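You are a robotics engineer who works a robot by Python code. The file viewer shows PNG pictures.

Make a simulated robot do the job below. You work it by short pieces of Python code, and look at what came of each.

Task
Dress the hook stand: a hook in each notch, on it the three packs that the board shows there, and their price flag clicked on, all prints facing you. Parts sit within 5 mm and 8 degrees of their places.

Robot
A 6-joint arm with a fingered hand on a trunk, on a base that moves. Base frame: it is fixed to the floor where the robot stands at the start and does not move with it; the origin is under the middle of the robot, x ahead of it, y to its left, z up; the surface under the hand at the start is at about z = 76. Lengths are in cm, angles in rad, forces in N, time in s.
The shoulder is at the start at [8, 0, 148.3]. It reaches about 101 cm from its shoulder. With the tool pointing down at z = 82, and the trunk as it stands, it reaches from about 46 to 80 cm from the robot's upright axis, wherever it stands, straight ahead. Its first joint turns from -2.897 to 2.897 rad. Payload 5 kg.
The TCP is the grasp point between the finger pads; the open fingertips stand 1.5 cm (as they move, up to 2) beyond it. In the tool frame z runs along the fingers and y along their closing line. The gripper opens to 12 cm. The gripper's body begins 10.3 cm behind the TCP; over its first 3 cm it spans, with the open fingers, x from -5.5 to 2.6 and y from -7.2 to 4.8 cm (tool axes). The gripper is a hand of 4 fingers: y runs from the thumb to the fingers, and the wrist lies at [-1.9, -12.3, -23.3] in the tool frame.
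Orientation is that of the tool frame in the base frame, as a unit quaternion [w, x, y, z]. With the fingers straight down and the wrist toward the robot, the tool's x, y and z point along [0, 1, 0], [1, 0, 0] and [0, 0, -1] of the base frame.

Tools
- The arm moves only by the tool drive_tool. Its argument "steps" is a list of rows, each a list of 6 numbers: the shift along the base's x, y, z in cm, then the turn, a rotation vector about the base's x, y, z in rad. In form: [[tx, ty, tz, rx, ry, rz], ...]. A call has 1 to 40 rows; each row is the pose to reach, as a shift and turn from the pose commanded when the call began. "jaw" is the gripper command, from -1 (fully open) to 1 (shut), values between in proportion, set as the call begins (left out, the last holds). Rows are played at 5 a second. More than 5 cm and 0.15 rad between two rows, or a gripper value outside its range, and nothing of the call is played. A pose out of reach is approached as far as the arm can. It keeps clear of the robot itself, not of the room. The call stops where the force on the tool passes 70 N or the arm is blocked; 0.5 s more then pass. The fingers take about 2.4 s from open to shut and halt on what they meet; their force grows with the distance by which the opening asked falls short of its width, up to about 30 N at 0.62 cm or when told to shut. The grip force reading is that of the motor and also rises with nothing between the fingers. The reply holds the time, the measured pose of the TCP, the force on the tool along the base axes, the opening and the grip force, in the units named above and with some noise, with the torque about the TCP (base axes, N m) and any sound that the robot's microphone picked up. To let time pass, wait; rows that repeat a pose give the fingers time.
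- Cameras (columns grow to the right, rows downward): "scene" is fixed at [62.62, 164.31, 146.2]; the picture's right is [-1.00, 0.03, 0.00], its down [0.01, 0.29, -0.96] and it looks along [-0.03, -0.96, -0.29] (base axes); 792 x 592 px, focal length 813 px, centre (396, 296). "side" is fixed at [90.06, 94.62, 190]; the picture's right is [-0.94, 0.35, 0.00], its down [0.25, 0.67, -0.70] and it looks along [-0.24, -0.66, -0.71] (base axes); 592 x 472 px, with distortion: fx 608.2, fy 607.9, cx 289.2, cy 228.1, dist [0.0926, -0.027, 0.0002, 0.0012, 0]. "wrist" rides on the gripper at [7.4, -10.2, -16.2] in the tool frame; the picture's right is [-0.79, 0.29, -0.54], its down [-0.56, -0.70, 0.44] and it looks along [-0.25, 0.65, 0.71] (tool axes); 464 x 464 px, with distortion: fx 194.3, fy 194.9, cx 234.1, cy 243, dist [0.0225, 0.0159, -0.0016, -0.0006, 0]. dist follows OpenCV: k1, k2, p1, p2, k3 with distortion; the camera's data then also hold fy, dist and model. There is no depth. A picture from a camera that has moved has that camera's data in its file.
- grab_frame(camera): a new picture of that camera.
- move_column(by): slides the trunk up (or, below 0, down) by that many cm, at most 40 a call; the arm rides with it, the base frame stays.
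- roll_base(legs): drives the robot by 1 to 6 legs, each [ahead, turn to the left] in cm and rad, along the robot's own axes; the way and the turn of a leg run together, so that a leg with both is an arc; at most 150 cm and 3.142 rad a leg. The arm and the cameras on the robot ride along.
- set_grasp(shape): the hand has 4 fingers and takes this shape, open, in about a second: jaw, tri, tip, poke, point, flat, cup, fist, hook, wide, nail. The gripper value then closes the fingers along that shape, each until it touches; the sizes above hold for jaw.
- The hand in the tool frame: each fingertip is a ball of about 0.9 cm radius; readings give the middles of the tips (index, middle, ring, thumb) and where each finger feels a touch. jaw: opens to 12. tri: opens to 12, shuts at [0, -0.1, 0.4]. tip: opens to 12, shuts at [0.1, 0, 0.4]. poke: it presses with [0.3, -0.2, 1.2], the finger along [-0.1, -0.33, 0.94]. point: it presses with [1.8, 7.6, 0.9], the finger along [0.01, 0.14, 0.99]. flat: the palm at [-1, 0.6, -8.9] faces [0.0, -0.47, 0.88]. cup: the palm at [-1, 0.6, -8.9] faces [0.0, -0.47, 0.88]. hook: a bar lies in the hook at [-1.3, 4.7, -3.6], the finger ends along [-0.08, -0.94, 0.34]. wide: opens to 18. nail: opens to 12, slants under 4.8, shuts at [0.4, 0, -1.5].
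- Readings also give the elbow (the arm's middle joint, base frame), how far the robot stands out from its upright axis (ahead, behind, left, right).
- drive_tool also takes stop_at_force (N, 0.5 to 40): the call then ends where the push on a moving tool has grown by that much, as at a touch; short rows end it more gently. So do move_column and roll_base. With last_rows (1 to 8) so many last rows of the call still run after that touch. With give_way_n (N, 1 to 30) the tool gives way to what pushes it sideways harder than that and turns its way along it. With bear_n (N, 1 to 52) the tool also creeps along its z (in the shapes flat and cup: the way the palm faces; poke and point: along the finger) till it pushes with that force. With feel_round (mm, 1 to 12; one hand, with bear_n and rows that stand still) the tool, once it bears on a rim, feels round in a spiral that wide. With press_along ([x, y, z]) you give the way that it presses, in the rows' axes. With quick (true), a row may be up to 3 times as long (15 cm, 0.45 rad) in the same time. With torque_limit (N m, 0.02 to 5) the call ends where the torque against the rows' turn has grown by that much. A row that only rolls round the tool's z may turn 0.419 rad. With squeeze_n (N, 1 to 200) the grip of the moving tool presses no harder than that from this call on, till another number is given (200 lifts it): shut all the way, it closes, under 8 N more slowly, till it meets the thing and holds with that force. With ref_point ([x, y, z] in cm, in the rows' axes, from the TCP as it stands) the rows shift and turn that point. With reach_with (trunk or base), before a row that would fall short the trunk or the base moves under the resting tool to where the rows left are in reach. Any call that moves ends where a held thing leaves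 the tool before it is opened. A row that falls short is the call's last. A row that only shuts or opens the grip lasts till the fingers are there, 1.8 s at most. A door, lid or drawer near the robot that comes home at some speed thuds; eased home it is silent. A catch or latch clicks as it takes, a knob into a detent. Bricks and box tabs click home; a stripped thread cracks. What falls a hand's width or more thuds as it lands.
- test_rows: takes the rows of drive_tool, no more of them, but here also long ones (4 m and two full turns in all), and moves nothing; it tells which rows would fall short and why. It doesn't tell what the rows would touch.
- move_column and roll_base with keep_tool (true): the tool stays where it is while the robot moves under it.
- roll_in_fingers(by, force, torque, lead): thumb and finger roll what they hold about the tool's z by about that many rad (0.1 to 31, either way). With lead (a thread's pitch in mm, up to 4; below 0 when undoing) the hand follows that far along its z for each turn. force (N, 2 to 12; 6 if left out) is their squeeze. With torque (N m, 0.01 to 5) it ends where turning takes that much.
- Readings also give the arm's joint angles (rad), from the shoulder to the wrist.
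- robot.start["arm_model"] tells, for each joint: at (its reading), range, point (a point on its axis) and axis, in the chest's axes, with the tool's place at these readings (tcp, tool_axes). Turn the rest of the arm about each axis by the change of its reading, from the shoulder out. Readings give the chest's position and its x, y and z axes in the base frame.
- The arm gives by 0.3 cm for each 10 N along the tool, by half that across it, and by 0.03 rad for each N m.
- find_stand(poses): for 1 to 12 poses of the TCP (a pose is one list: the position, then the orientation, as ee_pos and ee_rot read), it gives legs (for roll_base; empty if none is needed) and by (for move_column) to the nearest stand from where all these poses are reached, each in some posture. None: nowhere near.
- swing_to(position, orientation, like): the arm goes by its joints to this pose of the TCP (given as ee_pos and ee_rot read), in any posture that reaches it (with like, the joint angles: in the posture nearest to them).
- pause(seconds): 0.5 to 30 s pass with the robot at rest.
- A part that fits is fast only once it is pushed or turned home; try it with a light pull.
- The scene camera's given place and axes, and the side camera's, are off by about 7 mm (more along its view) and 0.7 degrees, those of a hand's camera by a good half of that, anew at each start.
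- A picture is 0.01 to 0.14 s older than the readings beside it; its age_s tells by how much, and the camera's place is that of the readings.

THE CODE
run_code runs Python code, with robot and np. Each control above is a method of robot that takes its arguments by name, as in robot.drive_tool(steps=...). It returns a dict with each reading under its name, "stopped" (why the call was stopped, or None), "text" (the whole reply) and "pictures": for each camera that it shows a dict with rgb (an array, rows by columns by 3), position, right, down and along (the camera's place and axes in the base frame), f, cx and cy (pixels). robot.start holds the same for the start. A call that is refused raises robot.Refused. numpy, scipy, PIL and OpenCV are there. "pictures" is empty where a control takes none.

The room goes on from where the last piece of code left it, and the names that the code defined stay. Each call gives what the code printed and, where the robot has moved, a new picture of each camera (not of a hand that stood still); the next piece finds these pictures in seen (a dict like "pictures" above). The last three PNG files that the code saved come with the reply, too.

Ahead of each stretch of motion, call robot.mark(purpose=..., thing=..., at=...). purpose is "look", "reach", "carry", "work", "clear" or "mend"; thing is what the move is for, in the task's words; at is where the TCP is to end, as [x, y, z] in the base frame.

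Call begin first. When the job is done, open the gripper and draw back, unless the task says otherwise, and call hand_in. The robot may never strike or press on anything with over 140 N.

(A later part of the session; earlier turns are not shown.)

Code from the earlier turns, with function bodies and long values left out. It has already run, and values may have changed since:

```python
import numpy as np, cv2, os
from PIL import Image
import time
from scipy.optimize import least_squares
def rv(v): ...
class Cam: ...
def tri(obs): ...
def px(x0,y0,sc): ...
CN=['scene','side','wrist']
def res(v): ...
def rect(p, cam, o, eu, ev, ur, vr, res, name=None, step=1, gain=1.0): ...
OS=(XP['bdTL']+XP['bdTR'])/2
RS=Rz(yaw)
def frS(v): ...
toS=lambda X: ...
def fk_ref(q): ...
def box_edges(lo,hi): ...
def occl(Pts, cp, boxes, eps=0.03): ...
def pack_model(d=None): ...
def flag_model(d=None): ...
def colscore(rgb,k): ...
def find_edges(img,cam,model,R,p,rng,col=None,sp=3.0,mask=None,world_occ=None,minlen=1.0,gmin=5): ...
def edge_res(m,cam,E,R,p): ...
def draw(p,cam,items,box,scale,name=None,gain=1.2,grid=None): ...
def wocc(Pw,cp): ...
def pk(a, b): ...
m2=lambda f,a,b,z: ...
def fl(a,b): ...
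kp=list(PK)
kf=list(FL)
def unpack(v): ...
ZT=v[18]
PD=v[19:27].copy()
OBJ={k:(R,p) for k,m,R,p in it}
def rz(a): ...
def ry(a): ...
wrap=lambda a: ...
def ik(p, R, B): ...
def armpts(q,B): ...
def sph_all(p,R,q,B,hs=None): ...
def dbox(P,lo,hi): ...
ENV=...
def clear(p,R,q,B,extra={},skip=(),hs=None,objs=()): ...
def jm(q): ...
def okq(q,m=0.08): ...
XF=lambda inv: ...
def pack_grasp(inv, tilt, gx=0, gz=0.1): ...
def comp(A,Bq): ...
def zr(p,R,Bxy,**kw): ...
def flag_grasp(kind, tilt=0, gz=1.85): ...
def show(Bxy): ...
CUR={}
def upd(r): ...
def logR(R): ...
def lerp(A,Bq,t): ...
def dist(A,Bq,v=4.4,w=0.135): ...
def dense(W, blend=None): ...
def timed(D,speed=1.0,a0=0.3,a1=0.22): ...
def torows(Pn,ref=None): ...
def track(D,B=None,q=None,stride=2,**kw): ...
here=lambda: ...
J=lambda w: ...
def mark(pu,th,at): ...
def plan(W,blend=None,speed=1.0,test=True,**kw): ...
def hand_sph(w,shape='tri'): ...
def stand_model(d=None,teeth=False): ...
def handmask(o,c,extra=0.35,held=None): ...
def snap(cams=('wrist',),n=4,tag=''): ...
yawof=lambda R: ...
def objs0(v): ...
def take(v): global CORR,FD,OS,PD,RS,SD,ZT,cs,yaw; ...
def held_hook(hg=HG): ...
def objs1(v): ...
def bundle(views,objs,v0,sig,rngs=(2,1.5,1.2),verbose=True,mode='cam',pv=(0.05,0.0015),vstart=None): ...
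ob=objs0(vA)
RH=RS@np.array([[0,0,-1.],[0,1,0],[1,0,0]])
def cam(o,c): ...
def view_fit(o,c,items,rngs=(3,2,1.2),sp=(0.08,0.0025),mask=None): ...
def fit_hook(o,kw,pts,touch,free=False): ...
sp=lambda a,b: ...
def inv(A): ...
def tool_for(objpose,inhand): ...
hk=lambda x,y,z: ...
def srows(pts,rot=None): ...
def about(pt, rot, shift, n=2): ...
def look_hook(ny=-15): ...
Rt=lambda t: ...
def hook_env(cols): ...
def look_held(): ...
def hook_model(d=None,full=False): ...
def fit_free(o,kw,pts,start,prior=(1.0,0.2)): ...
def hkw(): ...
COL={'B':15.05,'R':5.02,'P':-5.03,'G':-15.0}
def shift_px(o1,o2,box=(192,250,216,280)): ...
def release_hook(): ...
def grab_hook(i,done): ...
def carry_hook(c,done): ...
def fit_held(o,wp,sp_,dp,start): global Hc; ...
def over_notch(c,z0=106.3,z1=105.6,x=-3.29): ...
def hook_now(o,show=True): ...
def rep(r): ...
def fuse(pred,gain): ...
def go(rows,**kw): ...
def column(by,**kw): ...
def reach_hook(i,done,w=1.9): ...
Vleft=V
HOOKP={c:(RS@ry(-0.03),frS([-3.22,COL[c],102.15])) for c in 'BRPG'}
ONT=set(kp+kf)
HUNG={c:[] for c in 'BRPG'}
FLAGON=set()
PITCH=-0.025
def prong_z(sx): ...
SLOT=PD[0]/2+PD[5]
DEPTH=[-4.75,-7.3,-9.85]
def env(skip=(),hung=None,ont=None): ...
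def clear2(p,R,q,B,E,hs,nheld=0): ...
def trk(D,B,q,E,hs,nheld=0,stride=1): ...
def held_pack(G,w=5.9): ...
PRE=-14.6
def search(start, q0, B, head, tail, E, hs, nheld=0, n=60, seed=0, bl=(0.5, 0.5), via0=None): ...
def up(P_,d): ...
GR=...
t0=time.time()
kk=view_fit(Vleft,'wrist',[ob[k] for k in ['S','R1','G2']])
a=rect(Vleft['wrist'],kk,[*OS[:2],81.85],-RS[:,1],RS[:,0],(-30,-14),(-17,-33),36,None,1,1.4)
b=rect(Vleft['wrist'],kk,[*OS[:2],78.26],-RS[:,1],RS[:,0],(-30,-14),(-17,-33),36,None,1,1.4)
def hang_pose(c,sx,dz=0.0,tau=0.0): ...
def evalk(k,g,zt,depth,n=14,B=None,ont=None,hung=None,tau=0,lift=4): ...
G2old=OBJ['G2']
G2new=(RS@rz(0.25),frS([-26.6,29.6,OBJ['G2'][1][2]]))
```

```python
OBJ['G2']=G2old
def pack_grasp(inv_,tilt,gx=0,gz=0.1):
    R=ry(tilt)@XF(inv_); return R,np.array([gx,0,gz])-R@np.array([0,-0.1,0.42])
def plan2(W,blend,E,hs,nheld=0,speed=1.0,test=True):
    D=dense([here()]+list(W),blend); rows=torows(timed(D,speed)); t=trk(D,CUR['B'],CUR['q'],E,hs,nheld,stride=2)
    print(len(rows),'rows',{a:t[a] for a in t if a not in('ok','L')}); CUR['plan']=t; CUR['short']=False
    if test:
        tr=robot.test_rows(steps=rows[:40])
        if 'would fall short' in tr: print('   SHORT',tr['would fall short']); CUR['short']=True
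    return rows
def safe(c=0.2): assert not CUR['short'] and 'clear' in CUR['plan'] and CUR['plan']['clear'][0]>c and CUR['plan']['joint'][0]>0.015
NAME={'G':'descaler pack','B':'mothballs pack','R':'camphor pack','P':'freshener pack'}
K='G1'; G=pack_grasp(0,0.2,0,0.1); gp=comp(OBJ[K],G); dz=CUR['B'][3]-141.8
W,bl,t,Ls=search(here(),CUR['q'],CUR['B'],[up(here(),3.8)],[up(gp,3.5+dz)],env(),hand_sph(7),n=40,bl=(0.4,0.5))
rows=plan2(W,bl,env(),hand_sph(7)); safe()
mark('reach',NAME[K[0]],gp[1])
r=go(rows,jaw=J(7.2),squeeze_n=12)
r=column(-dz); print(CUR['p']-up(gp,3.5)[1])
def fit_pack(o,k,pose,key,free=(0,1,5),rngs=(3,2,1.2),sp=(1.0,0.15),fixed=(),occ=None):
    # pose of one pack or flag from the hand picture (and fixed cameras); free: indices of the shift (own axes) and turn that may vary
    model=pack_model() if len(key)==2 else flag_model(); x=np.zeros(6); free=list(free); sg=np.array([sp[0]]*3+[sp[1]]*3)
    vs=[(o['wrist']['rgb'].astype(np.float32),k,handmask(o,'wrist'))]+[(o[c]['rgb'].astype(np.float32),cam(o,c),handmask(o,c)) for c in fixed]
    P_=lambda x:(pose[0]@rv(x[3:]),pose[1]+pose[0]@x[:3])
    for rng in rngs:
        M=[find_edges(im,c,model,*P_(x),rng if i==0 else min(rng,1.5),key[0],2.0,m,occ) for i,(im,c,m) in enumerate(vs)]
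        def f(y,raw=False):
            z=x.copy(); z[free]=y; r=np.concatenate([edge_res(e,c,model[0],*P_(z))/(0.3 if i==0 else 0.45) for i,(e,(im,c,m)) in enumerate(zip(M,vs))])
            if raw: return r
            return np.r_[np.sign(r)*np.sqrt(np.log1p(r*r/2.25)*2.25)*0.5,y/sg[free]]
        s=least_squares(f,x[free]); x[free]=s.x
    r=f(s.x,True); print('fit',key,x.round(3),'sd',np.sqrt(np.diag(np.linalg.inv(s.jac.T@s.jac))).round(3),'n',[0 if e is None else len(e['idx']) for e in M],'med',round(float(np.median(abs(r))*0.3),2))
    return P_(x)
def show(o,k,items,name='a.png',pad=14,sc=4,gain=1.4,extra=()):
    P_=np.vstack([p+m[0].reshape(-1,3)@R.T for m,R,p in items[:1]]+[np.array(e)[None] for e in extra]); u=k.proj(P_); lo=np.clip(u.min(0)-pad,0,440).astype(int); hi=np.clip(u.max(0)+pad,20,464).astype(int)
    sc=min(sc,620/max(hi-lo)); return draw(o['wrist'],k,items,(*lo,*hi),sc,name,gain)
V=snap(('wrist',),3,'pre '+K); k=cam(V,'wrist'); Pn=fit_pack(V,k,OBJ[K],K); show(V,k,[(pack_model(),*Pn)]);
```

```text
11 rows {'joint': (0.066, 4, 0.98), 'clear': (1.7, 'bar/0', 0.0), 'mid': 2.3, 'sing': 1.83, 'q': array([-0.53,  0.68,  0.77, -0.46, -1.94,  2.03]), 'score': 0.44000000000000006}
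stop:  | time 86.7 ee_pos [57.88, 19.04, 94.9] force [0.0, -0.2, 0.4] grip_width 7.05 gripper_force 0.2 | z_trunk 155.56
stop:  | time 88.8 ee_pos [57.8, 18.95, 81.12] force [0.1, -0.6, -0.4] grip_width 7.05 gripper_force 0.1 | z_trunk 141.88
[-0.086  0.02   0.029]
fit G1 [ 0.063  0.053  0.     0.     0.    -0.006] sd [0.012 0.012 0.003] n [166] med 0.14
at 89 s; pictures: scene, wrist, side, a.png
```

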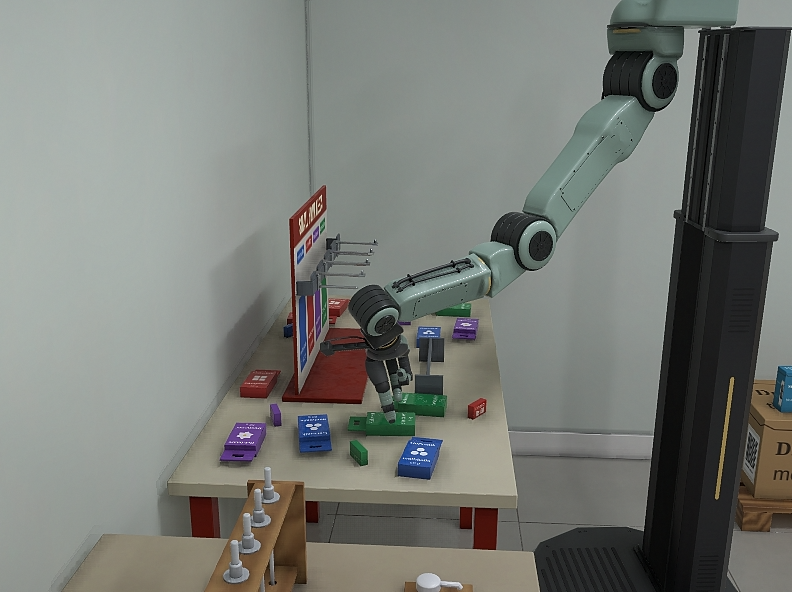

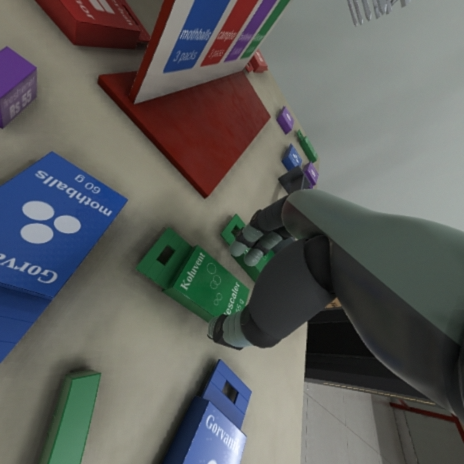

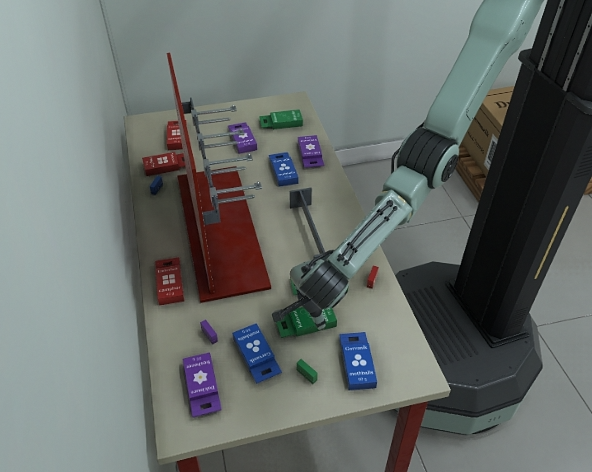

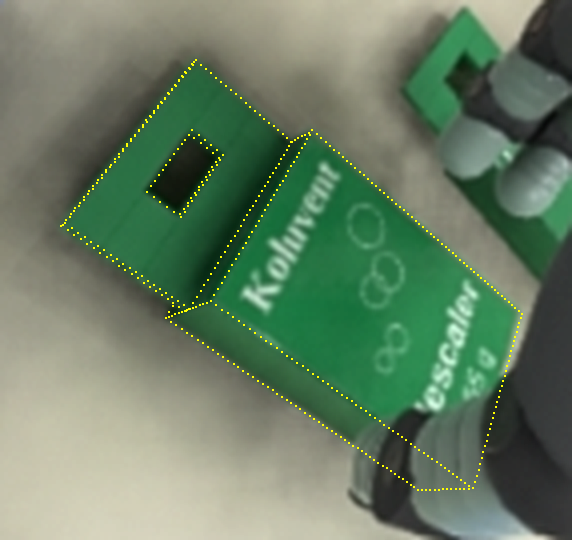

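```python
def carry_pack(K,G,lift=4,n=50,tau=0,via0=None,speed=1.0,head=None):
    c=K[0]; hs,nhd=held_pack(G); E=env(ont=ONT-{K})
    W,bl,t,Ls=search(here(),CUR['q'],CUR['B'],head or [up(here(),lift)],[comp(hang_pose(c,PRE-3.2,0,tau),G),comp(hang_pose(c,PRE,0,tau),G)],E,hs,nhd,n=n,via0=via0)
    return plan2(W,bl,E,hs,nhd,speed=speed)
def gripped(r): return r.get('touch') and sum(t is not None for t in r['touch'])==3 and 4.5<r['grip_width']<6.2
G=pack_grasp(0,0.2,0,0.35); gp=comp(Pn,G)
rows=plan2([gp],None,env(),hand_sph(7),speed=0.6); safe()
r=go(rows); r=go([[0]*6],jaw=1,squeeze_n=12); print(r['fingertips']); assert gripped(r)
rows=carry_pack(K,G,lift=3.5); safe()
mark('carry',NAME[K[0]],comp(hang_pose(K[0],DEPTH[0],-.37),G)[1])
r=go(rows); ONT.discard(K); print(r['fingertips'])
def measure(K,G,sx=PRE):
    c=K[0]; V=snap(CN,4,'held '+K); k=view_fit(V,'wrist',[ob['S']],sp=(0.06,0.002)); Pp=comp(here(),inv(G))
    Pp=fit_pack(V,k,Pp,K,free=range(6),rngs=(5,3,2,1.2),sp=(0.5,0.08),fixed=('scene','side'))
    Gn=comp(inv(Pp),here()); s=toS(Pp[1]+Pp[0]@[SLOT,0,0]); print('slot',s,'vs prong',COL[c],round(prong_z(-11.9),2),'turn',logR(RS.T@Pp[0]@RH.T@RS))
    it=[(pack_model(),*Pp),(hook_model(None,True),*HOOKP[c])]
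    a=show(V,k,it,None,extra=[frS([-3.5,COL[c],102])],sc=3.2); u=cam(V,'scene').proj(Pp[1]).astype(int); b=draw(V['scene'],cam(V,'scene'),it,(u[0]-50,u[1]-55,u[0]+50,u[1]+35),5,None,1.3)
    h=max(a.shape[0],b.shape[0]); pd=lambda z:np.pad(z,((0,h-z.shape[0]),(0,0),(0,0))); Image.fromarray(np.hstack([pd(a),pd(b)])).save('a.png')
    return V,k,Pp,Gn
HOOKP={c:(RS@ry(PITCH),frS([-3.22,COL[c],102.15])) for c in 'BRPG'}
V,k,Pp,Gn=measure(K,G)
```

```text
4 rows {'joint': (0.067, 4, 0.0), 'clear': (0.58, 'G1/15', 0.8), 'mid': 0.6, 'sing': 1.79, 'q': array([-0.53,  0.75,  0.53, -0.43, -1.79,  2.11]), 'score': 0.2331597921759046}
stop:  | time 89.9 ee_pos [58.02, 18.99, 77.82] force [-0.3, -0.4, 0.2] grip_width 7.05 gripper_force 0.1 | z_trunk 141.87
stop:  | time 91.2 ee_pos [58.03, 19.02, 77.81] force [-0.3, 0.9, -0.3] mean force [0.19, -0.04, 0.15] grip_width 5.3 gripper_force 12.4 touch [[1.23, 2.89, 0.7], [-1.26, 2.85, 0.46], None, [0.0, -3.07, 0.22]] | z_trunk 141.87
[[1.19, 3.44, 0.52], [-1.17, 3.47, 0.56], [-3.27, -0.74, -6.7], [0.03, -3.75, 0.3]]
17 rows {'joint': (0.049, 4, 0.19), 'clear': (1.07, 'G2/44', 0.19), 'mid': 1.2, 'sing': 0.24, 'q': array([ 0.52, -0.13,  1.64, -1.17, -0.26,  2.65]), 'score': 0.29628735758329483}
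stop:  | time 95.0 ee_pos [57.94, -30.62, 92.39] force [-0.6, -0.4, 0.2] grip_width 5.09 gripper_force 11.8 touch [[1.12, 2.75, 0.47], [-1.13, 2.83, 0.55], None, [0.01, -2.98, 0.41]] | z_trunk 141.87
[[1.12, 3.43, 0.47], [-1.17, 3.47, 0.56], [-3.31, -0.65, -7.72], [-0.02, -3.67, 0.33]]
view [-0.098  0.013  0.007  0.001  0.002 -0.   ] med 0.15 95
fit G1 [-0.19   0.048  0.048 -0.003 -0.006  0.003] sd [0.024 0.039 0.038 0.008 0.01  0.007] n [125, 37, 15] med 0.13
slot [-14.619 -14.911  98.787] vs prong -15.0 98.95 turn [-0.002 -0.004 -0.   ]
at 95 s; pictures: scene, wrist, side, a.png
```

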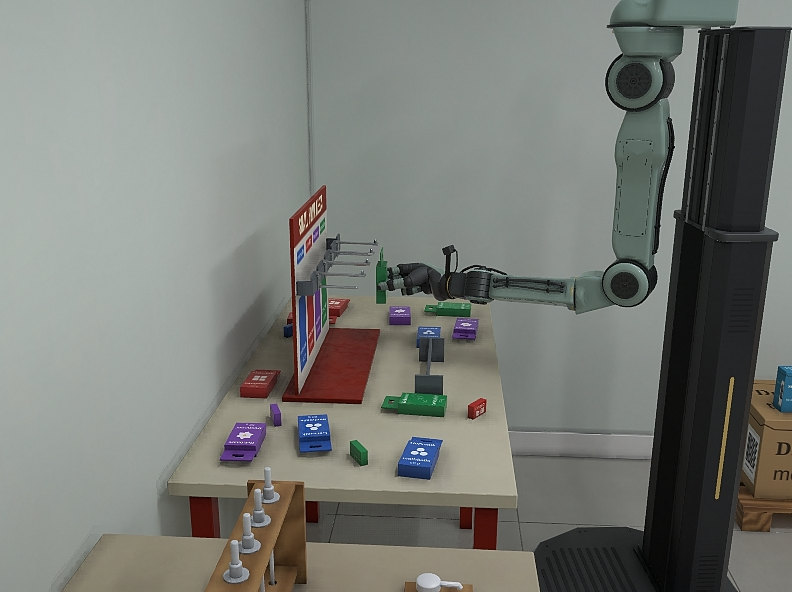

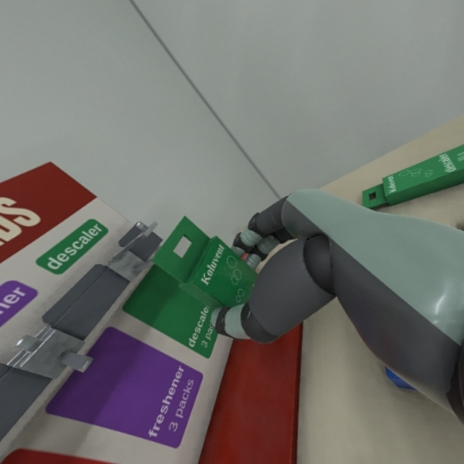

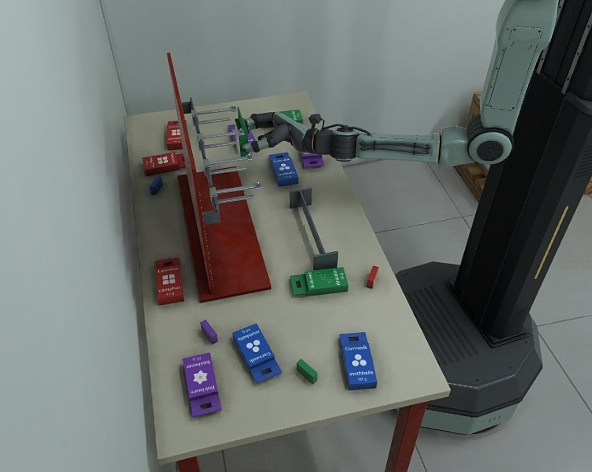

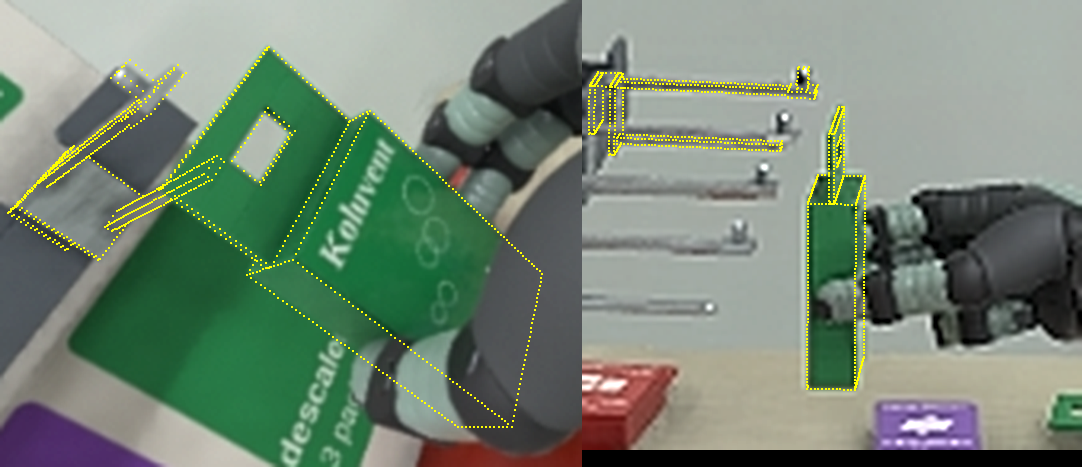

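```python
def thread(K,Gn,depth=None,tau=0):
    c=K[0]; depth=DEPTH[len(HUNG[c])] if depth is None else depth
    W=[comp(hang_pose(c,-13.4,0,tau),Gn),comp(hang_pose(c,depth-0.25,0),Gn),comp(hang_pose(c,depth,-0.3),Gn)]
    rows=plan2(W,[0.3,0.3],env(),hand_sph(5.9),speed=0.2); safe(0.1)
    r=go(rows,stop_at_force=3.5); return r,depth
def check(K,Gn,k0,Pp0):
    c=K[0]; V=snap(CN,3,'on '+K); k=cam(V,'wrist'); Pp=comp((k.R,k.p),comp(inv((k0.R,k0.p)),Pp0))
    P2=fit_pack(V,k,Pp,K,free=range(6),rngs=(4,2,1.2),sp=(0.5,0.08)); s=toS(P2[1]+P2[0]@[SLOT,0,0]); print('slot',s,'prong z',round(prong_z(s[0]),2),'turn',logR(RS.T@P2[0]@RH.T@RS))
    show(V,k,[(pack_model(),*P2)],'a.png',extra=[frS([-13.6,COL[c],102])],sc=3.2); return s,P2
r,dp=thread(K,Gn); s,P2=check(K,Gn,k,Pp)
```

```text
12 rows {'joint': (0.227, 5, 0.95), 'clear': (3.5, 'prongG/18', 0.86), 'mid': 3.6, 'sing': 0.26, 'q': array([ 0.43,  0.1 ,  1.4 , -1.29, -0.34,  2.77]), 'score': 0.3551638462034295}
stop:  | time 99.3 ee_pos [67.57, -31.66, 92.43] force [0.6, 0.8, -0.2] grip_width 5.09 gripper_force 11.7 touch [[1.16, 2.78, 0.49], [-1.06, 2.82, 0.44], None, [0.09, -3.01, 0.42]] | z_trunk 141.87
fit G1 [-0.094 -0.191 -0.253 -0.018 -0.01   0.009] sd [0.036 0.065 0.123 0.011 0.016 0.009] n [116] med 0.1
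slot [ -4.548 -15.084  98.865] prong z 99.14 turn [-0.01  -0.015 -0.019]
at 99 s; pictures: scene, wrist, side, a.png
```

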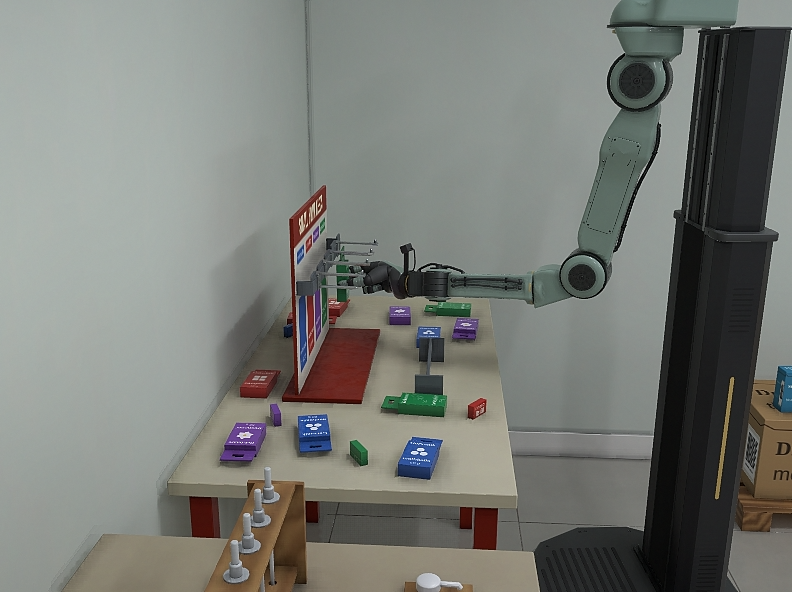

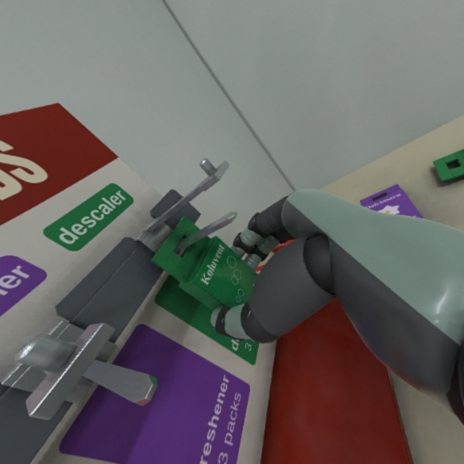

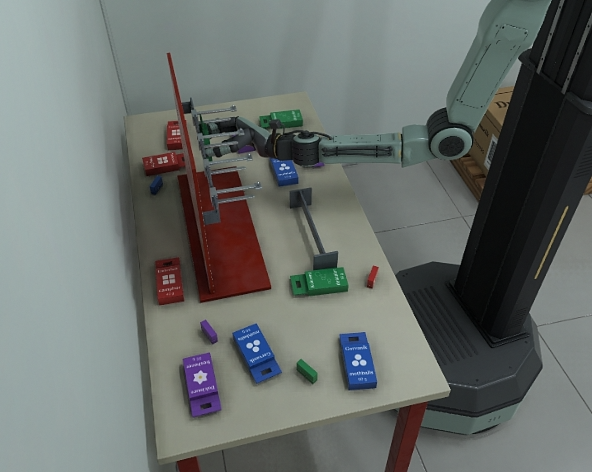

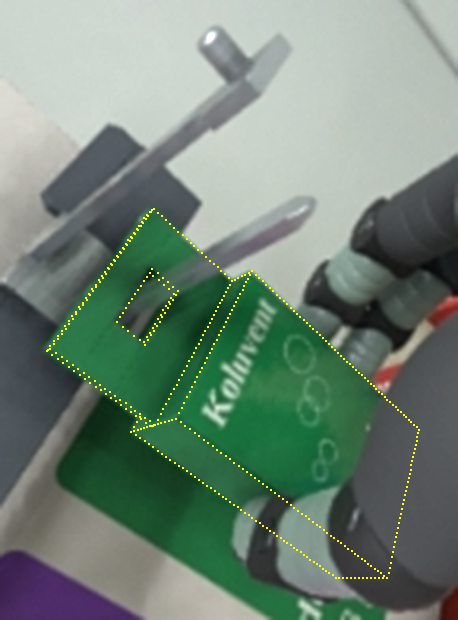

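```python
def release(K,dp):
    mark('clear',NAME[K[0]],CUR['p']+RS@[-17-dp,0,0]); HUNG[K[0]].append(dp)
    return go([[0]*6],jaw=J(7.2))
def back_pose(): 
    p=toS(CUR['p']); return CUR['R'],frS([-18.5,p[1],p[2]])
release(K,dp)
for yw,cx,cy in [(0.4,-22,32),(0.6,-21.5,32.5),(0.8,-22,32.5)]:
    OBJ['G2']=(RS@rz(yw),frS([cx,cy,G2old[1][2]])); evalk('G2',(0,0.2,0,.35),141.87,DEPTH[1],n=20,lift=3.5)
OBJ['G2']=G2old
Rd=RS@rz(0.35)@np.diag([1.,-1,-1]); d0=(Rd,np.r_[G2old[1][:2],ZT+PD[2]+1.75])
W,bl,t,Ls=search(here(),CUR['q'],CUR['B'],[back_pose()],[up(d0,2.5),d0],env(skip=('G2',)),hand_sph(5),n=60,bl=(0.4,0.4))
rows=plan2(W,bl,env(skip=('G2',)),hand_sph(5))
```

```text
stop:  | time 100.8 ee_pos [67.58, -31.67, 92.42] force [-0.4, -0.7, -0.4] mean force [-0.01, 0.06, -0.21] grip_width 7.22 gripper_force 0.1 | z_trunk 141.87
141.87 G2 (0, 0.2, 0, 0.35) pick 2.37 table/0 [ 1.02 -1.82] rows 13 (0.126, 4, 0.07) (1.3, 'studG/42', 0.99) 0.24 [ 0.52 -0.13  1.64 -1.17 -0.26  2.65] | in: (0.211, 5, 0.9) (1.37, 'hungG/0', 0.9) 0.26
141.87 G2 (0, 0.2, 0, 0.35) pick 2.37 table/0 [ 1.11 -1.74] rows 15 (0.199, 4, 0.12) (1.3, 'studG/42', 0.99) 0.24 [ 0.52 -0.13  1.64 -1.17 -0.26  2.65] | in: (0.211, 5, 0.9) (1.37, 'hungG/0', 0.9) 0.26
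141.87 G2 (0, 0.2, 0, 0.35) pick 2.37 table/0 [ 1.23 -1.67] rows 15 (0.274, 4, 0.13) (0.93, 'prongB/19', 0.35) 0.24 [ 0.52 -0.13  1.64 -1.17 -0.26  2.65] | in: (0.211, 5, 0.9) (1.37, 'hungG/0', 0.9) 0.26
18 rows {'joint': (0.103, 4, 0.88), 'clear': (-0.65, 'rackL/5', 0.92), 'mid': -0.4, 'sing': 0.28, 'q': array([-0.52,  0.14,  1.58, -0.65, -1.85,  1.7 ]), 'score': -1.0833333333333335}
at 101 s; pictures: scene, wrist, side
```

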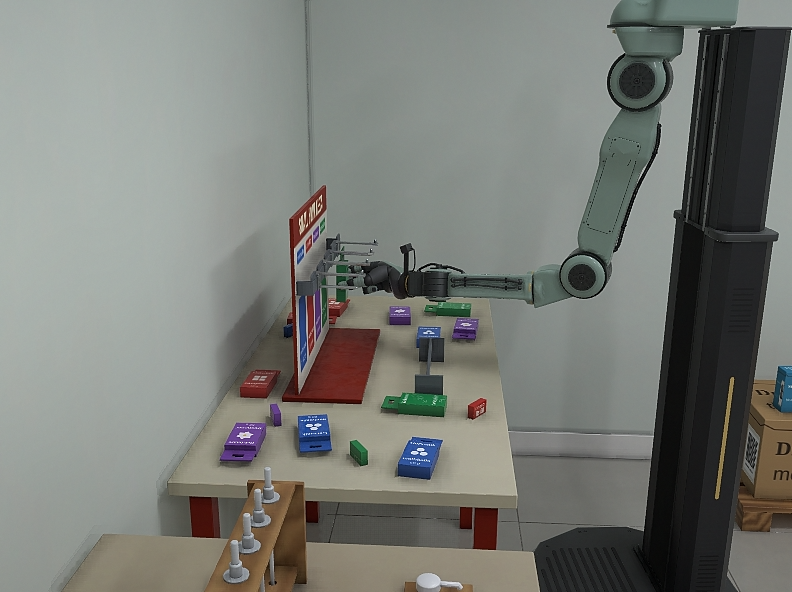

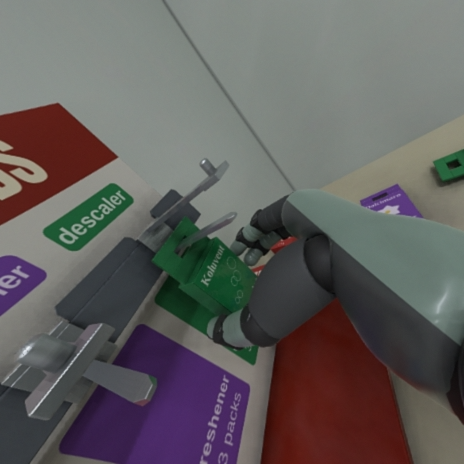

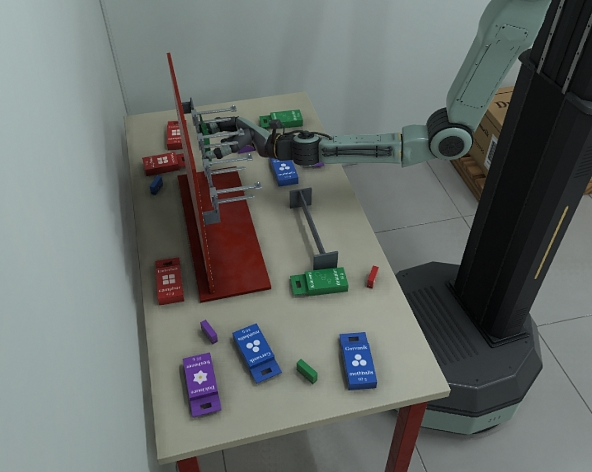

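```python
E=env(skip=('G2',)); B=CUR['B']
d0=(RS@rz(0.3)@np.diag([1.,-1,-1]),G2old[1]+G2old[0]@[2.3,0.6,PD[2]/2+1.75])
q=[q for q in ik(d0[1],d0[0],B) if q[4]<0][0]; print(q,clear2(d0[1]-[0,0,.3],d0[0],q,B,E,hand_sph(1.4)))
assert clear2(d0[1]-[0,0,.3],d0[0],q,B,E,hand_sph(1.4))[0]>0.3
bp=back_pose(); rows=plan2([bp],None,env(),hand_sph(7.2)); safe(-0.1)
r=go(rows)
W,bl,t,Ls=search(here(),CUR['q'],CUR['B'],[],[up(d0,3),d0],E,hand_sph(1.4),n=60,bl=(0.4,0.4))
rows=plan2(W,bl,E,hand_sph(1.4)); safe()
mark('reach',NAME['G'],d0[1])
r=go(rows,jaw=J(1.4)); print(r['fingertips'],toS(CUR['p']))
```

```text
[-0.492  0.21   1.487 -0.642 -1.849  1.733] (-0.2689994312661168, 'rackL/6')
Traceback (most recent call last):
  File "code74", line 4, in <module>
    assert clear2(d0[1]-[0,0,.3],d0[0],q,B,E,hand_sph(1.4))[0]>0.3
           ^^^^^^^^^^^^^^^^^^^^^^^^^^^^^^^^^^^^^^^^^^^^^^^^^^^^^^^
AssertionError
at 101 s; pictures: none, as the robot has not moved
```

```python
for yw in (0.3,0.5,0.7):
  for gx,gy in ((2.3,0.6),(2.7,0.9),(1.5,0.9)):
    d0=(RS@rz(yw)@np.diag([1.,-1,-1]),G2old[1]+G2old[0]@[gx,gy,PD[2]/2+1.45]); q=[q for q in ik(d0[1],d0[0],B) if q[4]<0][0]
    tp=[(G2old[0].T@(d0[1]+d0[0]@np.array(t)-G2old[1]))[:2].round(1) for t in ([1.2,1.5,0],[-1.2,1.5,0],[0,-1.7,0])]
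    print(yw,gx,gy,q[4].round(2),clear2(d0[1],d0[0],q,B,E,hand_sph(1.4)),tp)
```

```text
0.3 2.3 0.6 -1.84 (-0.2689994312661168, 'rackL/6') [array([ 4. , -0.3]), array([ 1.8, -1.2]), array([1.6, 2.2])]
0.3 2.7 0.9 -1.84 (0.2239759486944104, 'rackL/6') [array([ 4.4, -0. ]), array([ 2.2, -0.9]), array([2. , 2.5])]
0.3 1.5 0.9 -1.85 (-0.11904554789404287, 'rackL/6') [array([ 3.2, -0. ]), array([ 1. , -0.9]), array([0.8, 2.5])]
0.5 2.3 0.6 -1.74 (0.4574321978263356, 'rackL/6') [array([4.1, 0. ]), array([ 2.1, -1.3]), array([1.3, 2. ])]
0.5 2.7 0.9 -1.74 (0.9547279031137494, 'rackL/6') [array([4.5, 0.3]), array([ 2.5, -1. ]), array([1.7, 2.3])]
0.5 1.5 0.9 -1.75 (0.12720359511744395, 'rackL/6') [array([3.3, 0.3]), array([ 1.3, -1. ]), array([0.5, 2.3])]
0.7 2.3 0.6 -1.63 (1.2401416265180174, 'G2t/0') [array([4.2, 0.4]), array([ 2.5, -1.3]), array([1.1, 1.8])]
0.7 2.7 0.9 -1.62 (1.1817603019675715, 'G2t/0') [array([4.6, 0.7]), array([ 2.9, -1. ]), array([1.5, 2.1])]
0.7 1.5 0.9 -1.64 (0.8085018433699276, 'rackL/6') [array([3.4, 0.7]), array([ 1.7, -1. ]), array([0.3, 2.1])]
at 101 s; pictures: none, as the robot has not moved
```

```python
d0=(RS@rz(0.65)@np.diag([1.,-1,-1]),G2old[1]+G2old[0]@[1.8,0.7,PD[2]/2+1.75])
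bp=back_pose(); rows=plan2([bp],None,env(),hand_sph(7.2)); safe(-0.1)
r=go(rows)
W,bl,t,Ls=search(here(),CUR['q'],CUR['B'],[],[up(d0,3),d0],E,hand_sph(1.4),n=60,bl=(0.4,0.4))
rows=plan2(W,bl,E,hand_sph(1.4)); safe()
mark('reach',NAME['G'],d0[1])
r=go(rows,jaw=J(1.4)); print(r['fingertips'],toS(CUR['p']))
d1=(RS@rz(1.0)@np.diag([1.,-1,-1]),np.r_[frS([-20.7,33.2,0])[:2],CUR['p'][2]])
rows=[[0]*6]*3+plan2([d1],None,E,hand_sph(1.4),speed=0.25); safe()
mark('work',NAME['G'],d1[1])
r=go(rows,bear_n=3); print(r['fingertips'],toS(CUR['p']))
V=snap(CN,3,'dragged'); k=cam(V,'wrist'); guess=comp(d1,comp(inv(d0),G2old)); guess=(guess[0],np.r_[guess[1][:2],G2old[1][2]])
Pn=fit_pack(V,k,guess,'G2',rngs=(6,4,2,1.2),fixed=('scene','side')); print(toS(Pn[1]),yawof(RS.T@Pn[0])); show(V,k,[(pack_model(),*Pn)]);
```

```text
7 rows {'joint': (0.218, 5, 0.0), 'clear': (0.59, 'hungG/15', 0.0), 'mid': 1.7, 'sing': 0.22, 'q': array([ 0.57, -0.2 ,  1.71, -1.07, -0.22,  2.54]), 'score': 0.2234355958333444}
stop:  | time 102.7 ee_pos [54.85, -30.43, 92.62] force [0.4, 0.1, -0.2] grip_width 7.23 gripper_force 0.0 | z_trunk 141.87
16 rows {'joint': (0.288, 4, 0.93), 'clear': (0.64, 'column', 0.16), 'mid': 0.8, 'sing': 0.22, 'q': array([-0.5 ,  0.09,  1.64, -0.65, -1.67,  1.44]), 'score': 0.23413816291046202}
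stop:  | time 106.3 ee_pos [52.72, 10.45, 79.87] force [0.5, -0.4, 2.4] grip_width 1.25 gripper_force 0.1 touch [None, None, None, [0.37, -2.13, 1.7]] | z_trunk 141.96
[[1.19, 1.59, 0.51], [-1.17, 1.55, 0.43], [-3.3, -0.79, -6.52], [-0.01, -1.7, 0.45]] [-24.677  25.242  79.931]
11 rows {'joint': (0.341, 4, 0.0), 'clear': (0.64, 'rackL/6', 0.0), 'mid': 1.4, 'sing': 1.47, 'q': array([-0.56,  0.19,  1.51, -0.61, -1.47,  1.22]), 'score': 0.564735051809795}
stop:  | time 109.5 ee_pos [57.6, 17.91, 79.27] force [-0.7, 0.1, -0.8] grip_width 1.4 gripper_force 0.0 | z_trunk 141.95
[[1.19, 1.59, 0.51], [-1.11, 1.58, 0.44], [-3.3, -0.79, -6.52], [-0.01, -1.7, 0.45]] [-20.659  33.175  79.27 ]
fit G2 [ 0.094 -0.504  0.     0.     0.     0.109] sd [0.305 0.313 0.085] n [0, 11, 2] med 0.1
[-22.044  31.602  77.078] 0.3653754113335739
at 110 s; pictures: scene, wrist, side, a.png
```

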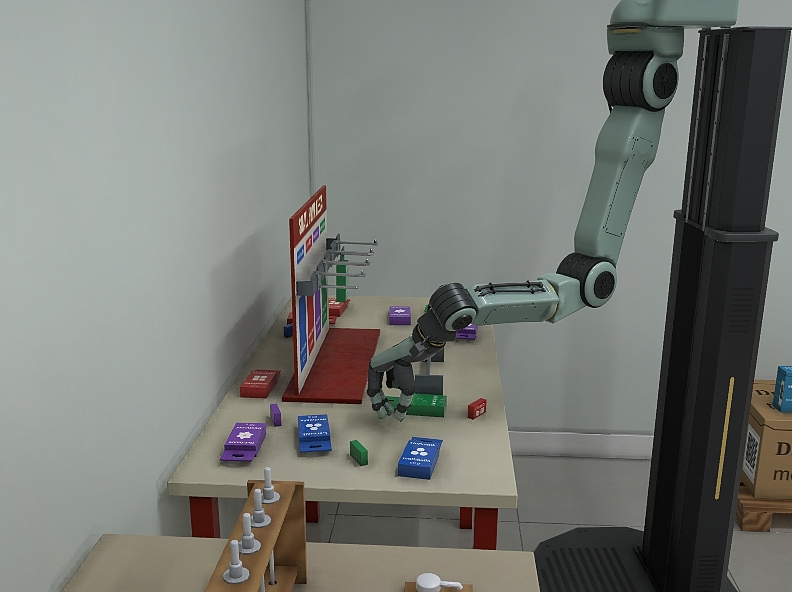

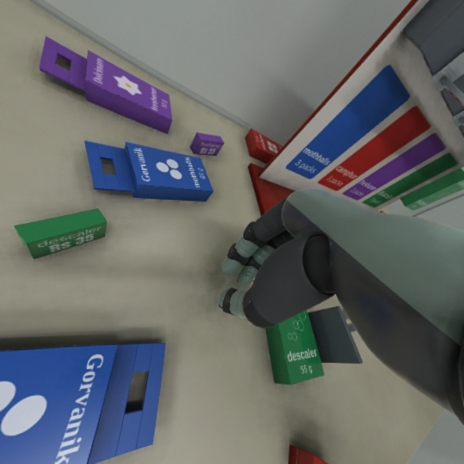

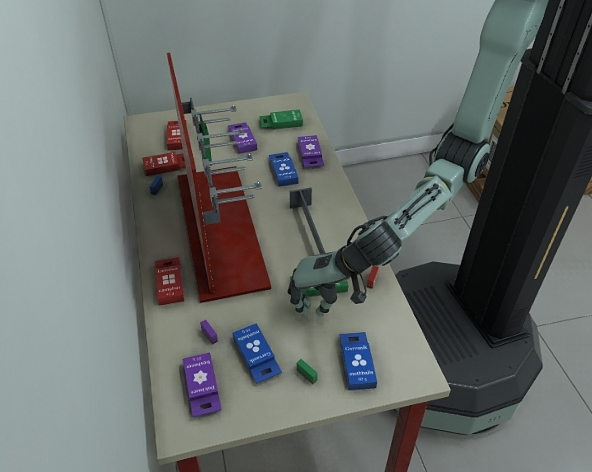

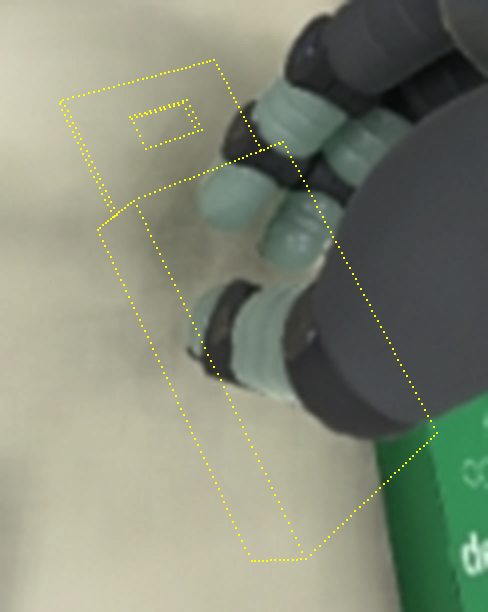

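```python
Pn=fit_pack(V,k,G2old,'G2',rngs=(5,3,2,1.2),fixed=('scene','side')); print(toS(Pn[1]),yawof(RS.T@Pn[0])); 
a=show(V,k,[(pack_model(),*Pn)],None,sc=3); b=draw(V['scene'],cam(V,'scene'),[(pack_model(),*Pn)],(365,370,460,425),6,None); h=max(a.shape[0],b.shape[0]); pd=lambda z:np.pad(z,((0,h-z.shape[0]),(0,0),(0,0))); Image.fromarray(np.hstack([pd(a),pd(b)])).save('a.png')
OBJ['G2']=Pn; B=CUR['B']
for t in (0.1,0.2,0.3):
  for gx,gz in ((4.6,0.6),(4.8,0.7),(5.0,0.6)):
    gp=comp(Pn,pack_grasp(0,t,gx,gz)); q=[q for q in ik(gp[1],gp[0],B) if q[4]<0][0]; print(t,gx,gz,q[4].round(3),clear2(gp[1],gp[0],q,B,env(skip=('G2','G2t')),hand_sph(6.7)))
```

```text
fit G2 [0.191 0.103 0.    0.    0.    0.007] sd [0.011 0.017 0.005] n [86, 61, 9] med 0.09
[-26.266  24.791  77.078] -0.08645651169414215
0.1 4.6 0.6 -1.946 (0.22979786425335358, 'rackL/12')
0.1 4.8 0.7 -1.945 (0.30654567655463216, 'rackL/12')
0.1 5.0 0.6 -1.938 (0.2115773279929163, 'rackL/12')
0.2 4.6 0.6 -1.965 (0.4513289937010321, 'rackL/12')
0.2 4.8 0.7 -1.963 (0.5648417546226023, 'rackL/12')
0.2 5.0 0.6 -1.956 (0.5247018236559229, 'rackL/12')
0.3 4.6 0.6 -1.967 (0.5501528479185275, 'rackL/5')
0.3 4.8 0.7 -1.964 (0.7494058405574812, 'rackL/5')
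0.3 5.0 0.6 -1.955 (0.9432958929737953, 'rackL/12')
at 110 s; pictures: a.png
```

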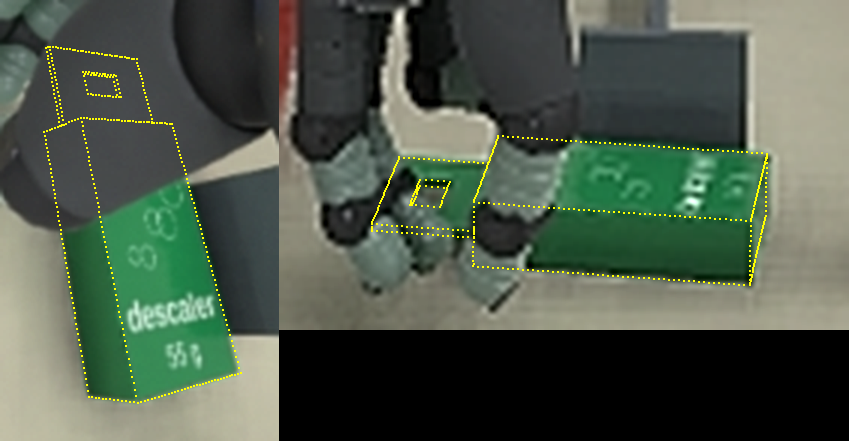

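```python
Gs=pack_grasp(0,0.25,4.55,0.6); gp=comp(Pn,Gs)
def pp(x,y,z,yw,t): return Pn[0]@rz(yw)@ry(t)@XF(0),Pn[1]+Pn[0]@[x,y,0]+[0,0,z-Pn[1][2]]
W=[pp(8.0,3.5,80.2,0.45,0.1),pp(7.2,0,79.9,0.05,0.2),pp(5.6,-0.1,78.3,0,0.25),gp]
rows=plan2(W,[0.5,0.4,0.4],env(),hand_sph(6.7),speed=0.8); safe(0.1)
mark('mend',NAME['G'],gp[1])
r=go(rows,jaw=J(6.8)); print(toS(CUR['p']),toS(gp[1]))
r=go([[0]*6],jaw=J(4.6),squeeze_n=6); print(r['fingertips'])
```

```text
14 rows {'joint': (0.038, 4, 0.98), 'clear': (0.38, 'G2/15', 0.98), 'mid': 0.8, 'sing': 1.46, 'q': array([-0.36,  0.54,  0.91, -0.46, -1.97,  1.97]), 'score': 0.25333333333333335}
stop:  | time 112.8 ee_pos [55.63, 9.08, 78.24] force [0.1, 0.2, -1.2] grip_width 6.54 gripper_force 0.1 | z_trunk 141.95
[-21.67   24.234  78.17 ] [-21.638  24.29   78.084]
stop:  | time 114.1 ee_pos [55.62, 9.09, 78.23] force [0.3, 0.0, -0.3] mean force [-0.12, -0.12, 0.19] grip_width 5.32 gripper_force 5.6 touch [[1.18, 2.75, 0.52], [-1.05, 2.76, 0.41], None, [-0.02, -2.95, 0.35]] | z_trunk 141.95
[[1.26, 3.47, 0.52], [-1.13, 3.58, 0.4], [-3.23, -0.79, -7.14], [-0.01, -3.71, 0.39]]
at 114 s; pictures: scene, wrist, side
```

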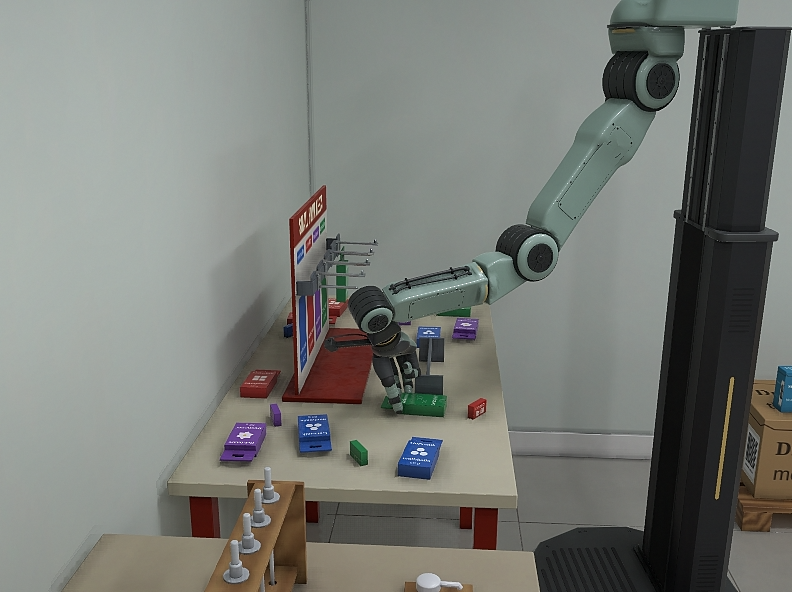

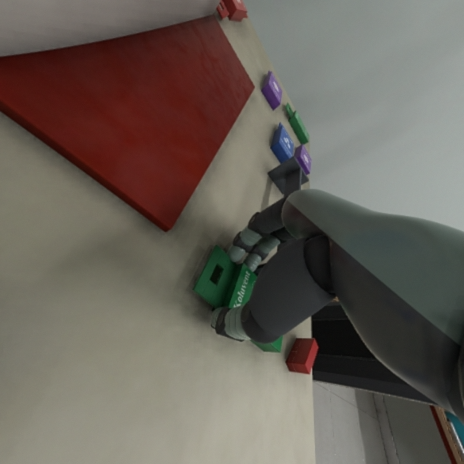

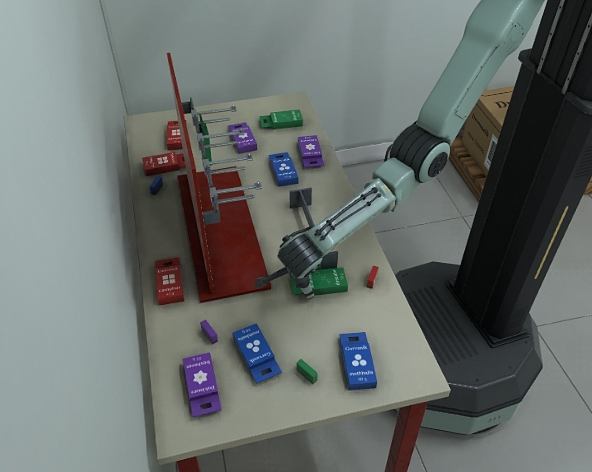

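```python
import time
print(CUR.keys())
print(toS(CUR['p']), CUR['q'], CUR['B'])
```

```text
dict_keys(['p', 'R', 'q', 'w', 'tips', 'r', 'B', 'plan', 'short', 'raw'])
[-21.678  24.226  78.182] [-0.365  0.543  0.909 -0.461 -1.976  1.979] (0.03, 0.05, 0.0, 141.95)
at 114 s; pictures: none, as the robot has not moved
```

```python
V=snap(CN,2,'resume')
for c in CN: Image.fromarray(np.clip(V[c]['rgb'] if isinstance(V[c],dict) else V[c],0,255).astype(np.uint8)).resize((1000,int(1000*(V[c]['rgb'] if isinstance(V[c],dict) else V[c]).shape[0]/(V[c]['rgb'] if isinstance(V[c],dict) else V[c]).shape[1])),Image.LANCZOS).save(c+'_now.png')
print(ENV); print(ONT,HUNG)
```

```text
{'table': ([-43.3, -57.5, 72], [16.2, 57.8, 75.96051258291038]), 'wall': ([17.5, -200, 0], [40, 200, 300]), 'board': ([0, -21.9, 76], [0.8, 21.9, 115.1]), 'bar': ([-3.5, -21, 99], [0, 21, 103.3]), 'plate': ([-13.5, -22.8, 76], [3.5, 22.8, 77.1]), 'rack': ([-27.6, -3.5, 76], [-26.9, 20.5, 82.1]), 'rackL': ([-30.55, 19.95, 76], [-24.55, 20.55, 81.9]), 'rackR': ([-30.5, -3.5, 76], [-24.4, -2.8, 81.9])}
{'P1', 'R', 'B1', 'P2', 'G2', 'B2', 'P3', 'P', 'B3', 'G', 'R2', 'R1', 'R3', 'B', 'G3'} {'B': [], 'R': [], 'P': [], 'G': [-4.75]}
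at 114 s; pictures: scene_now.png, side_now.png, wrist_now.png
```

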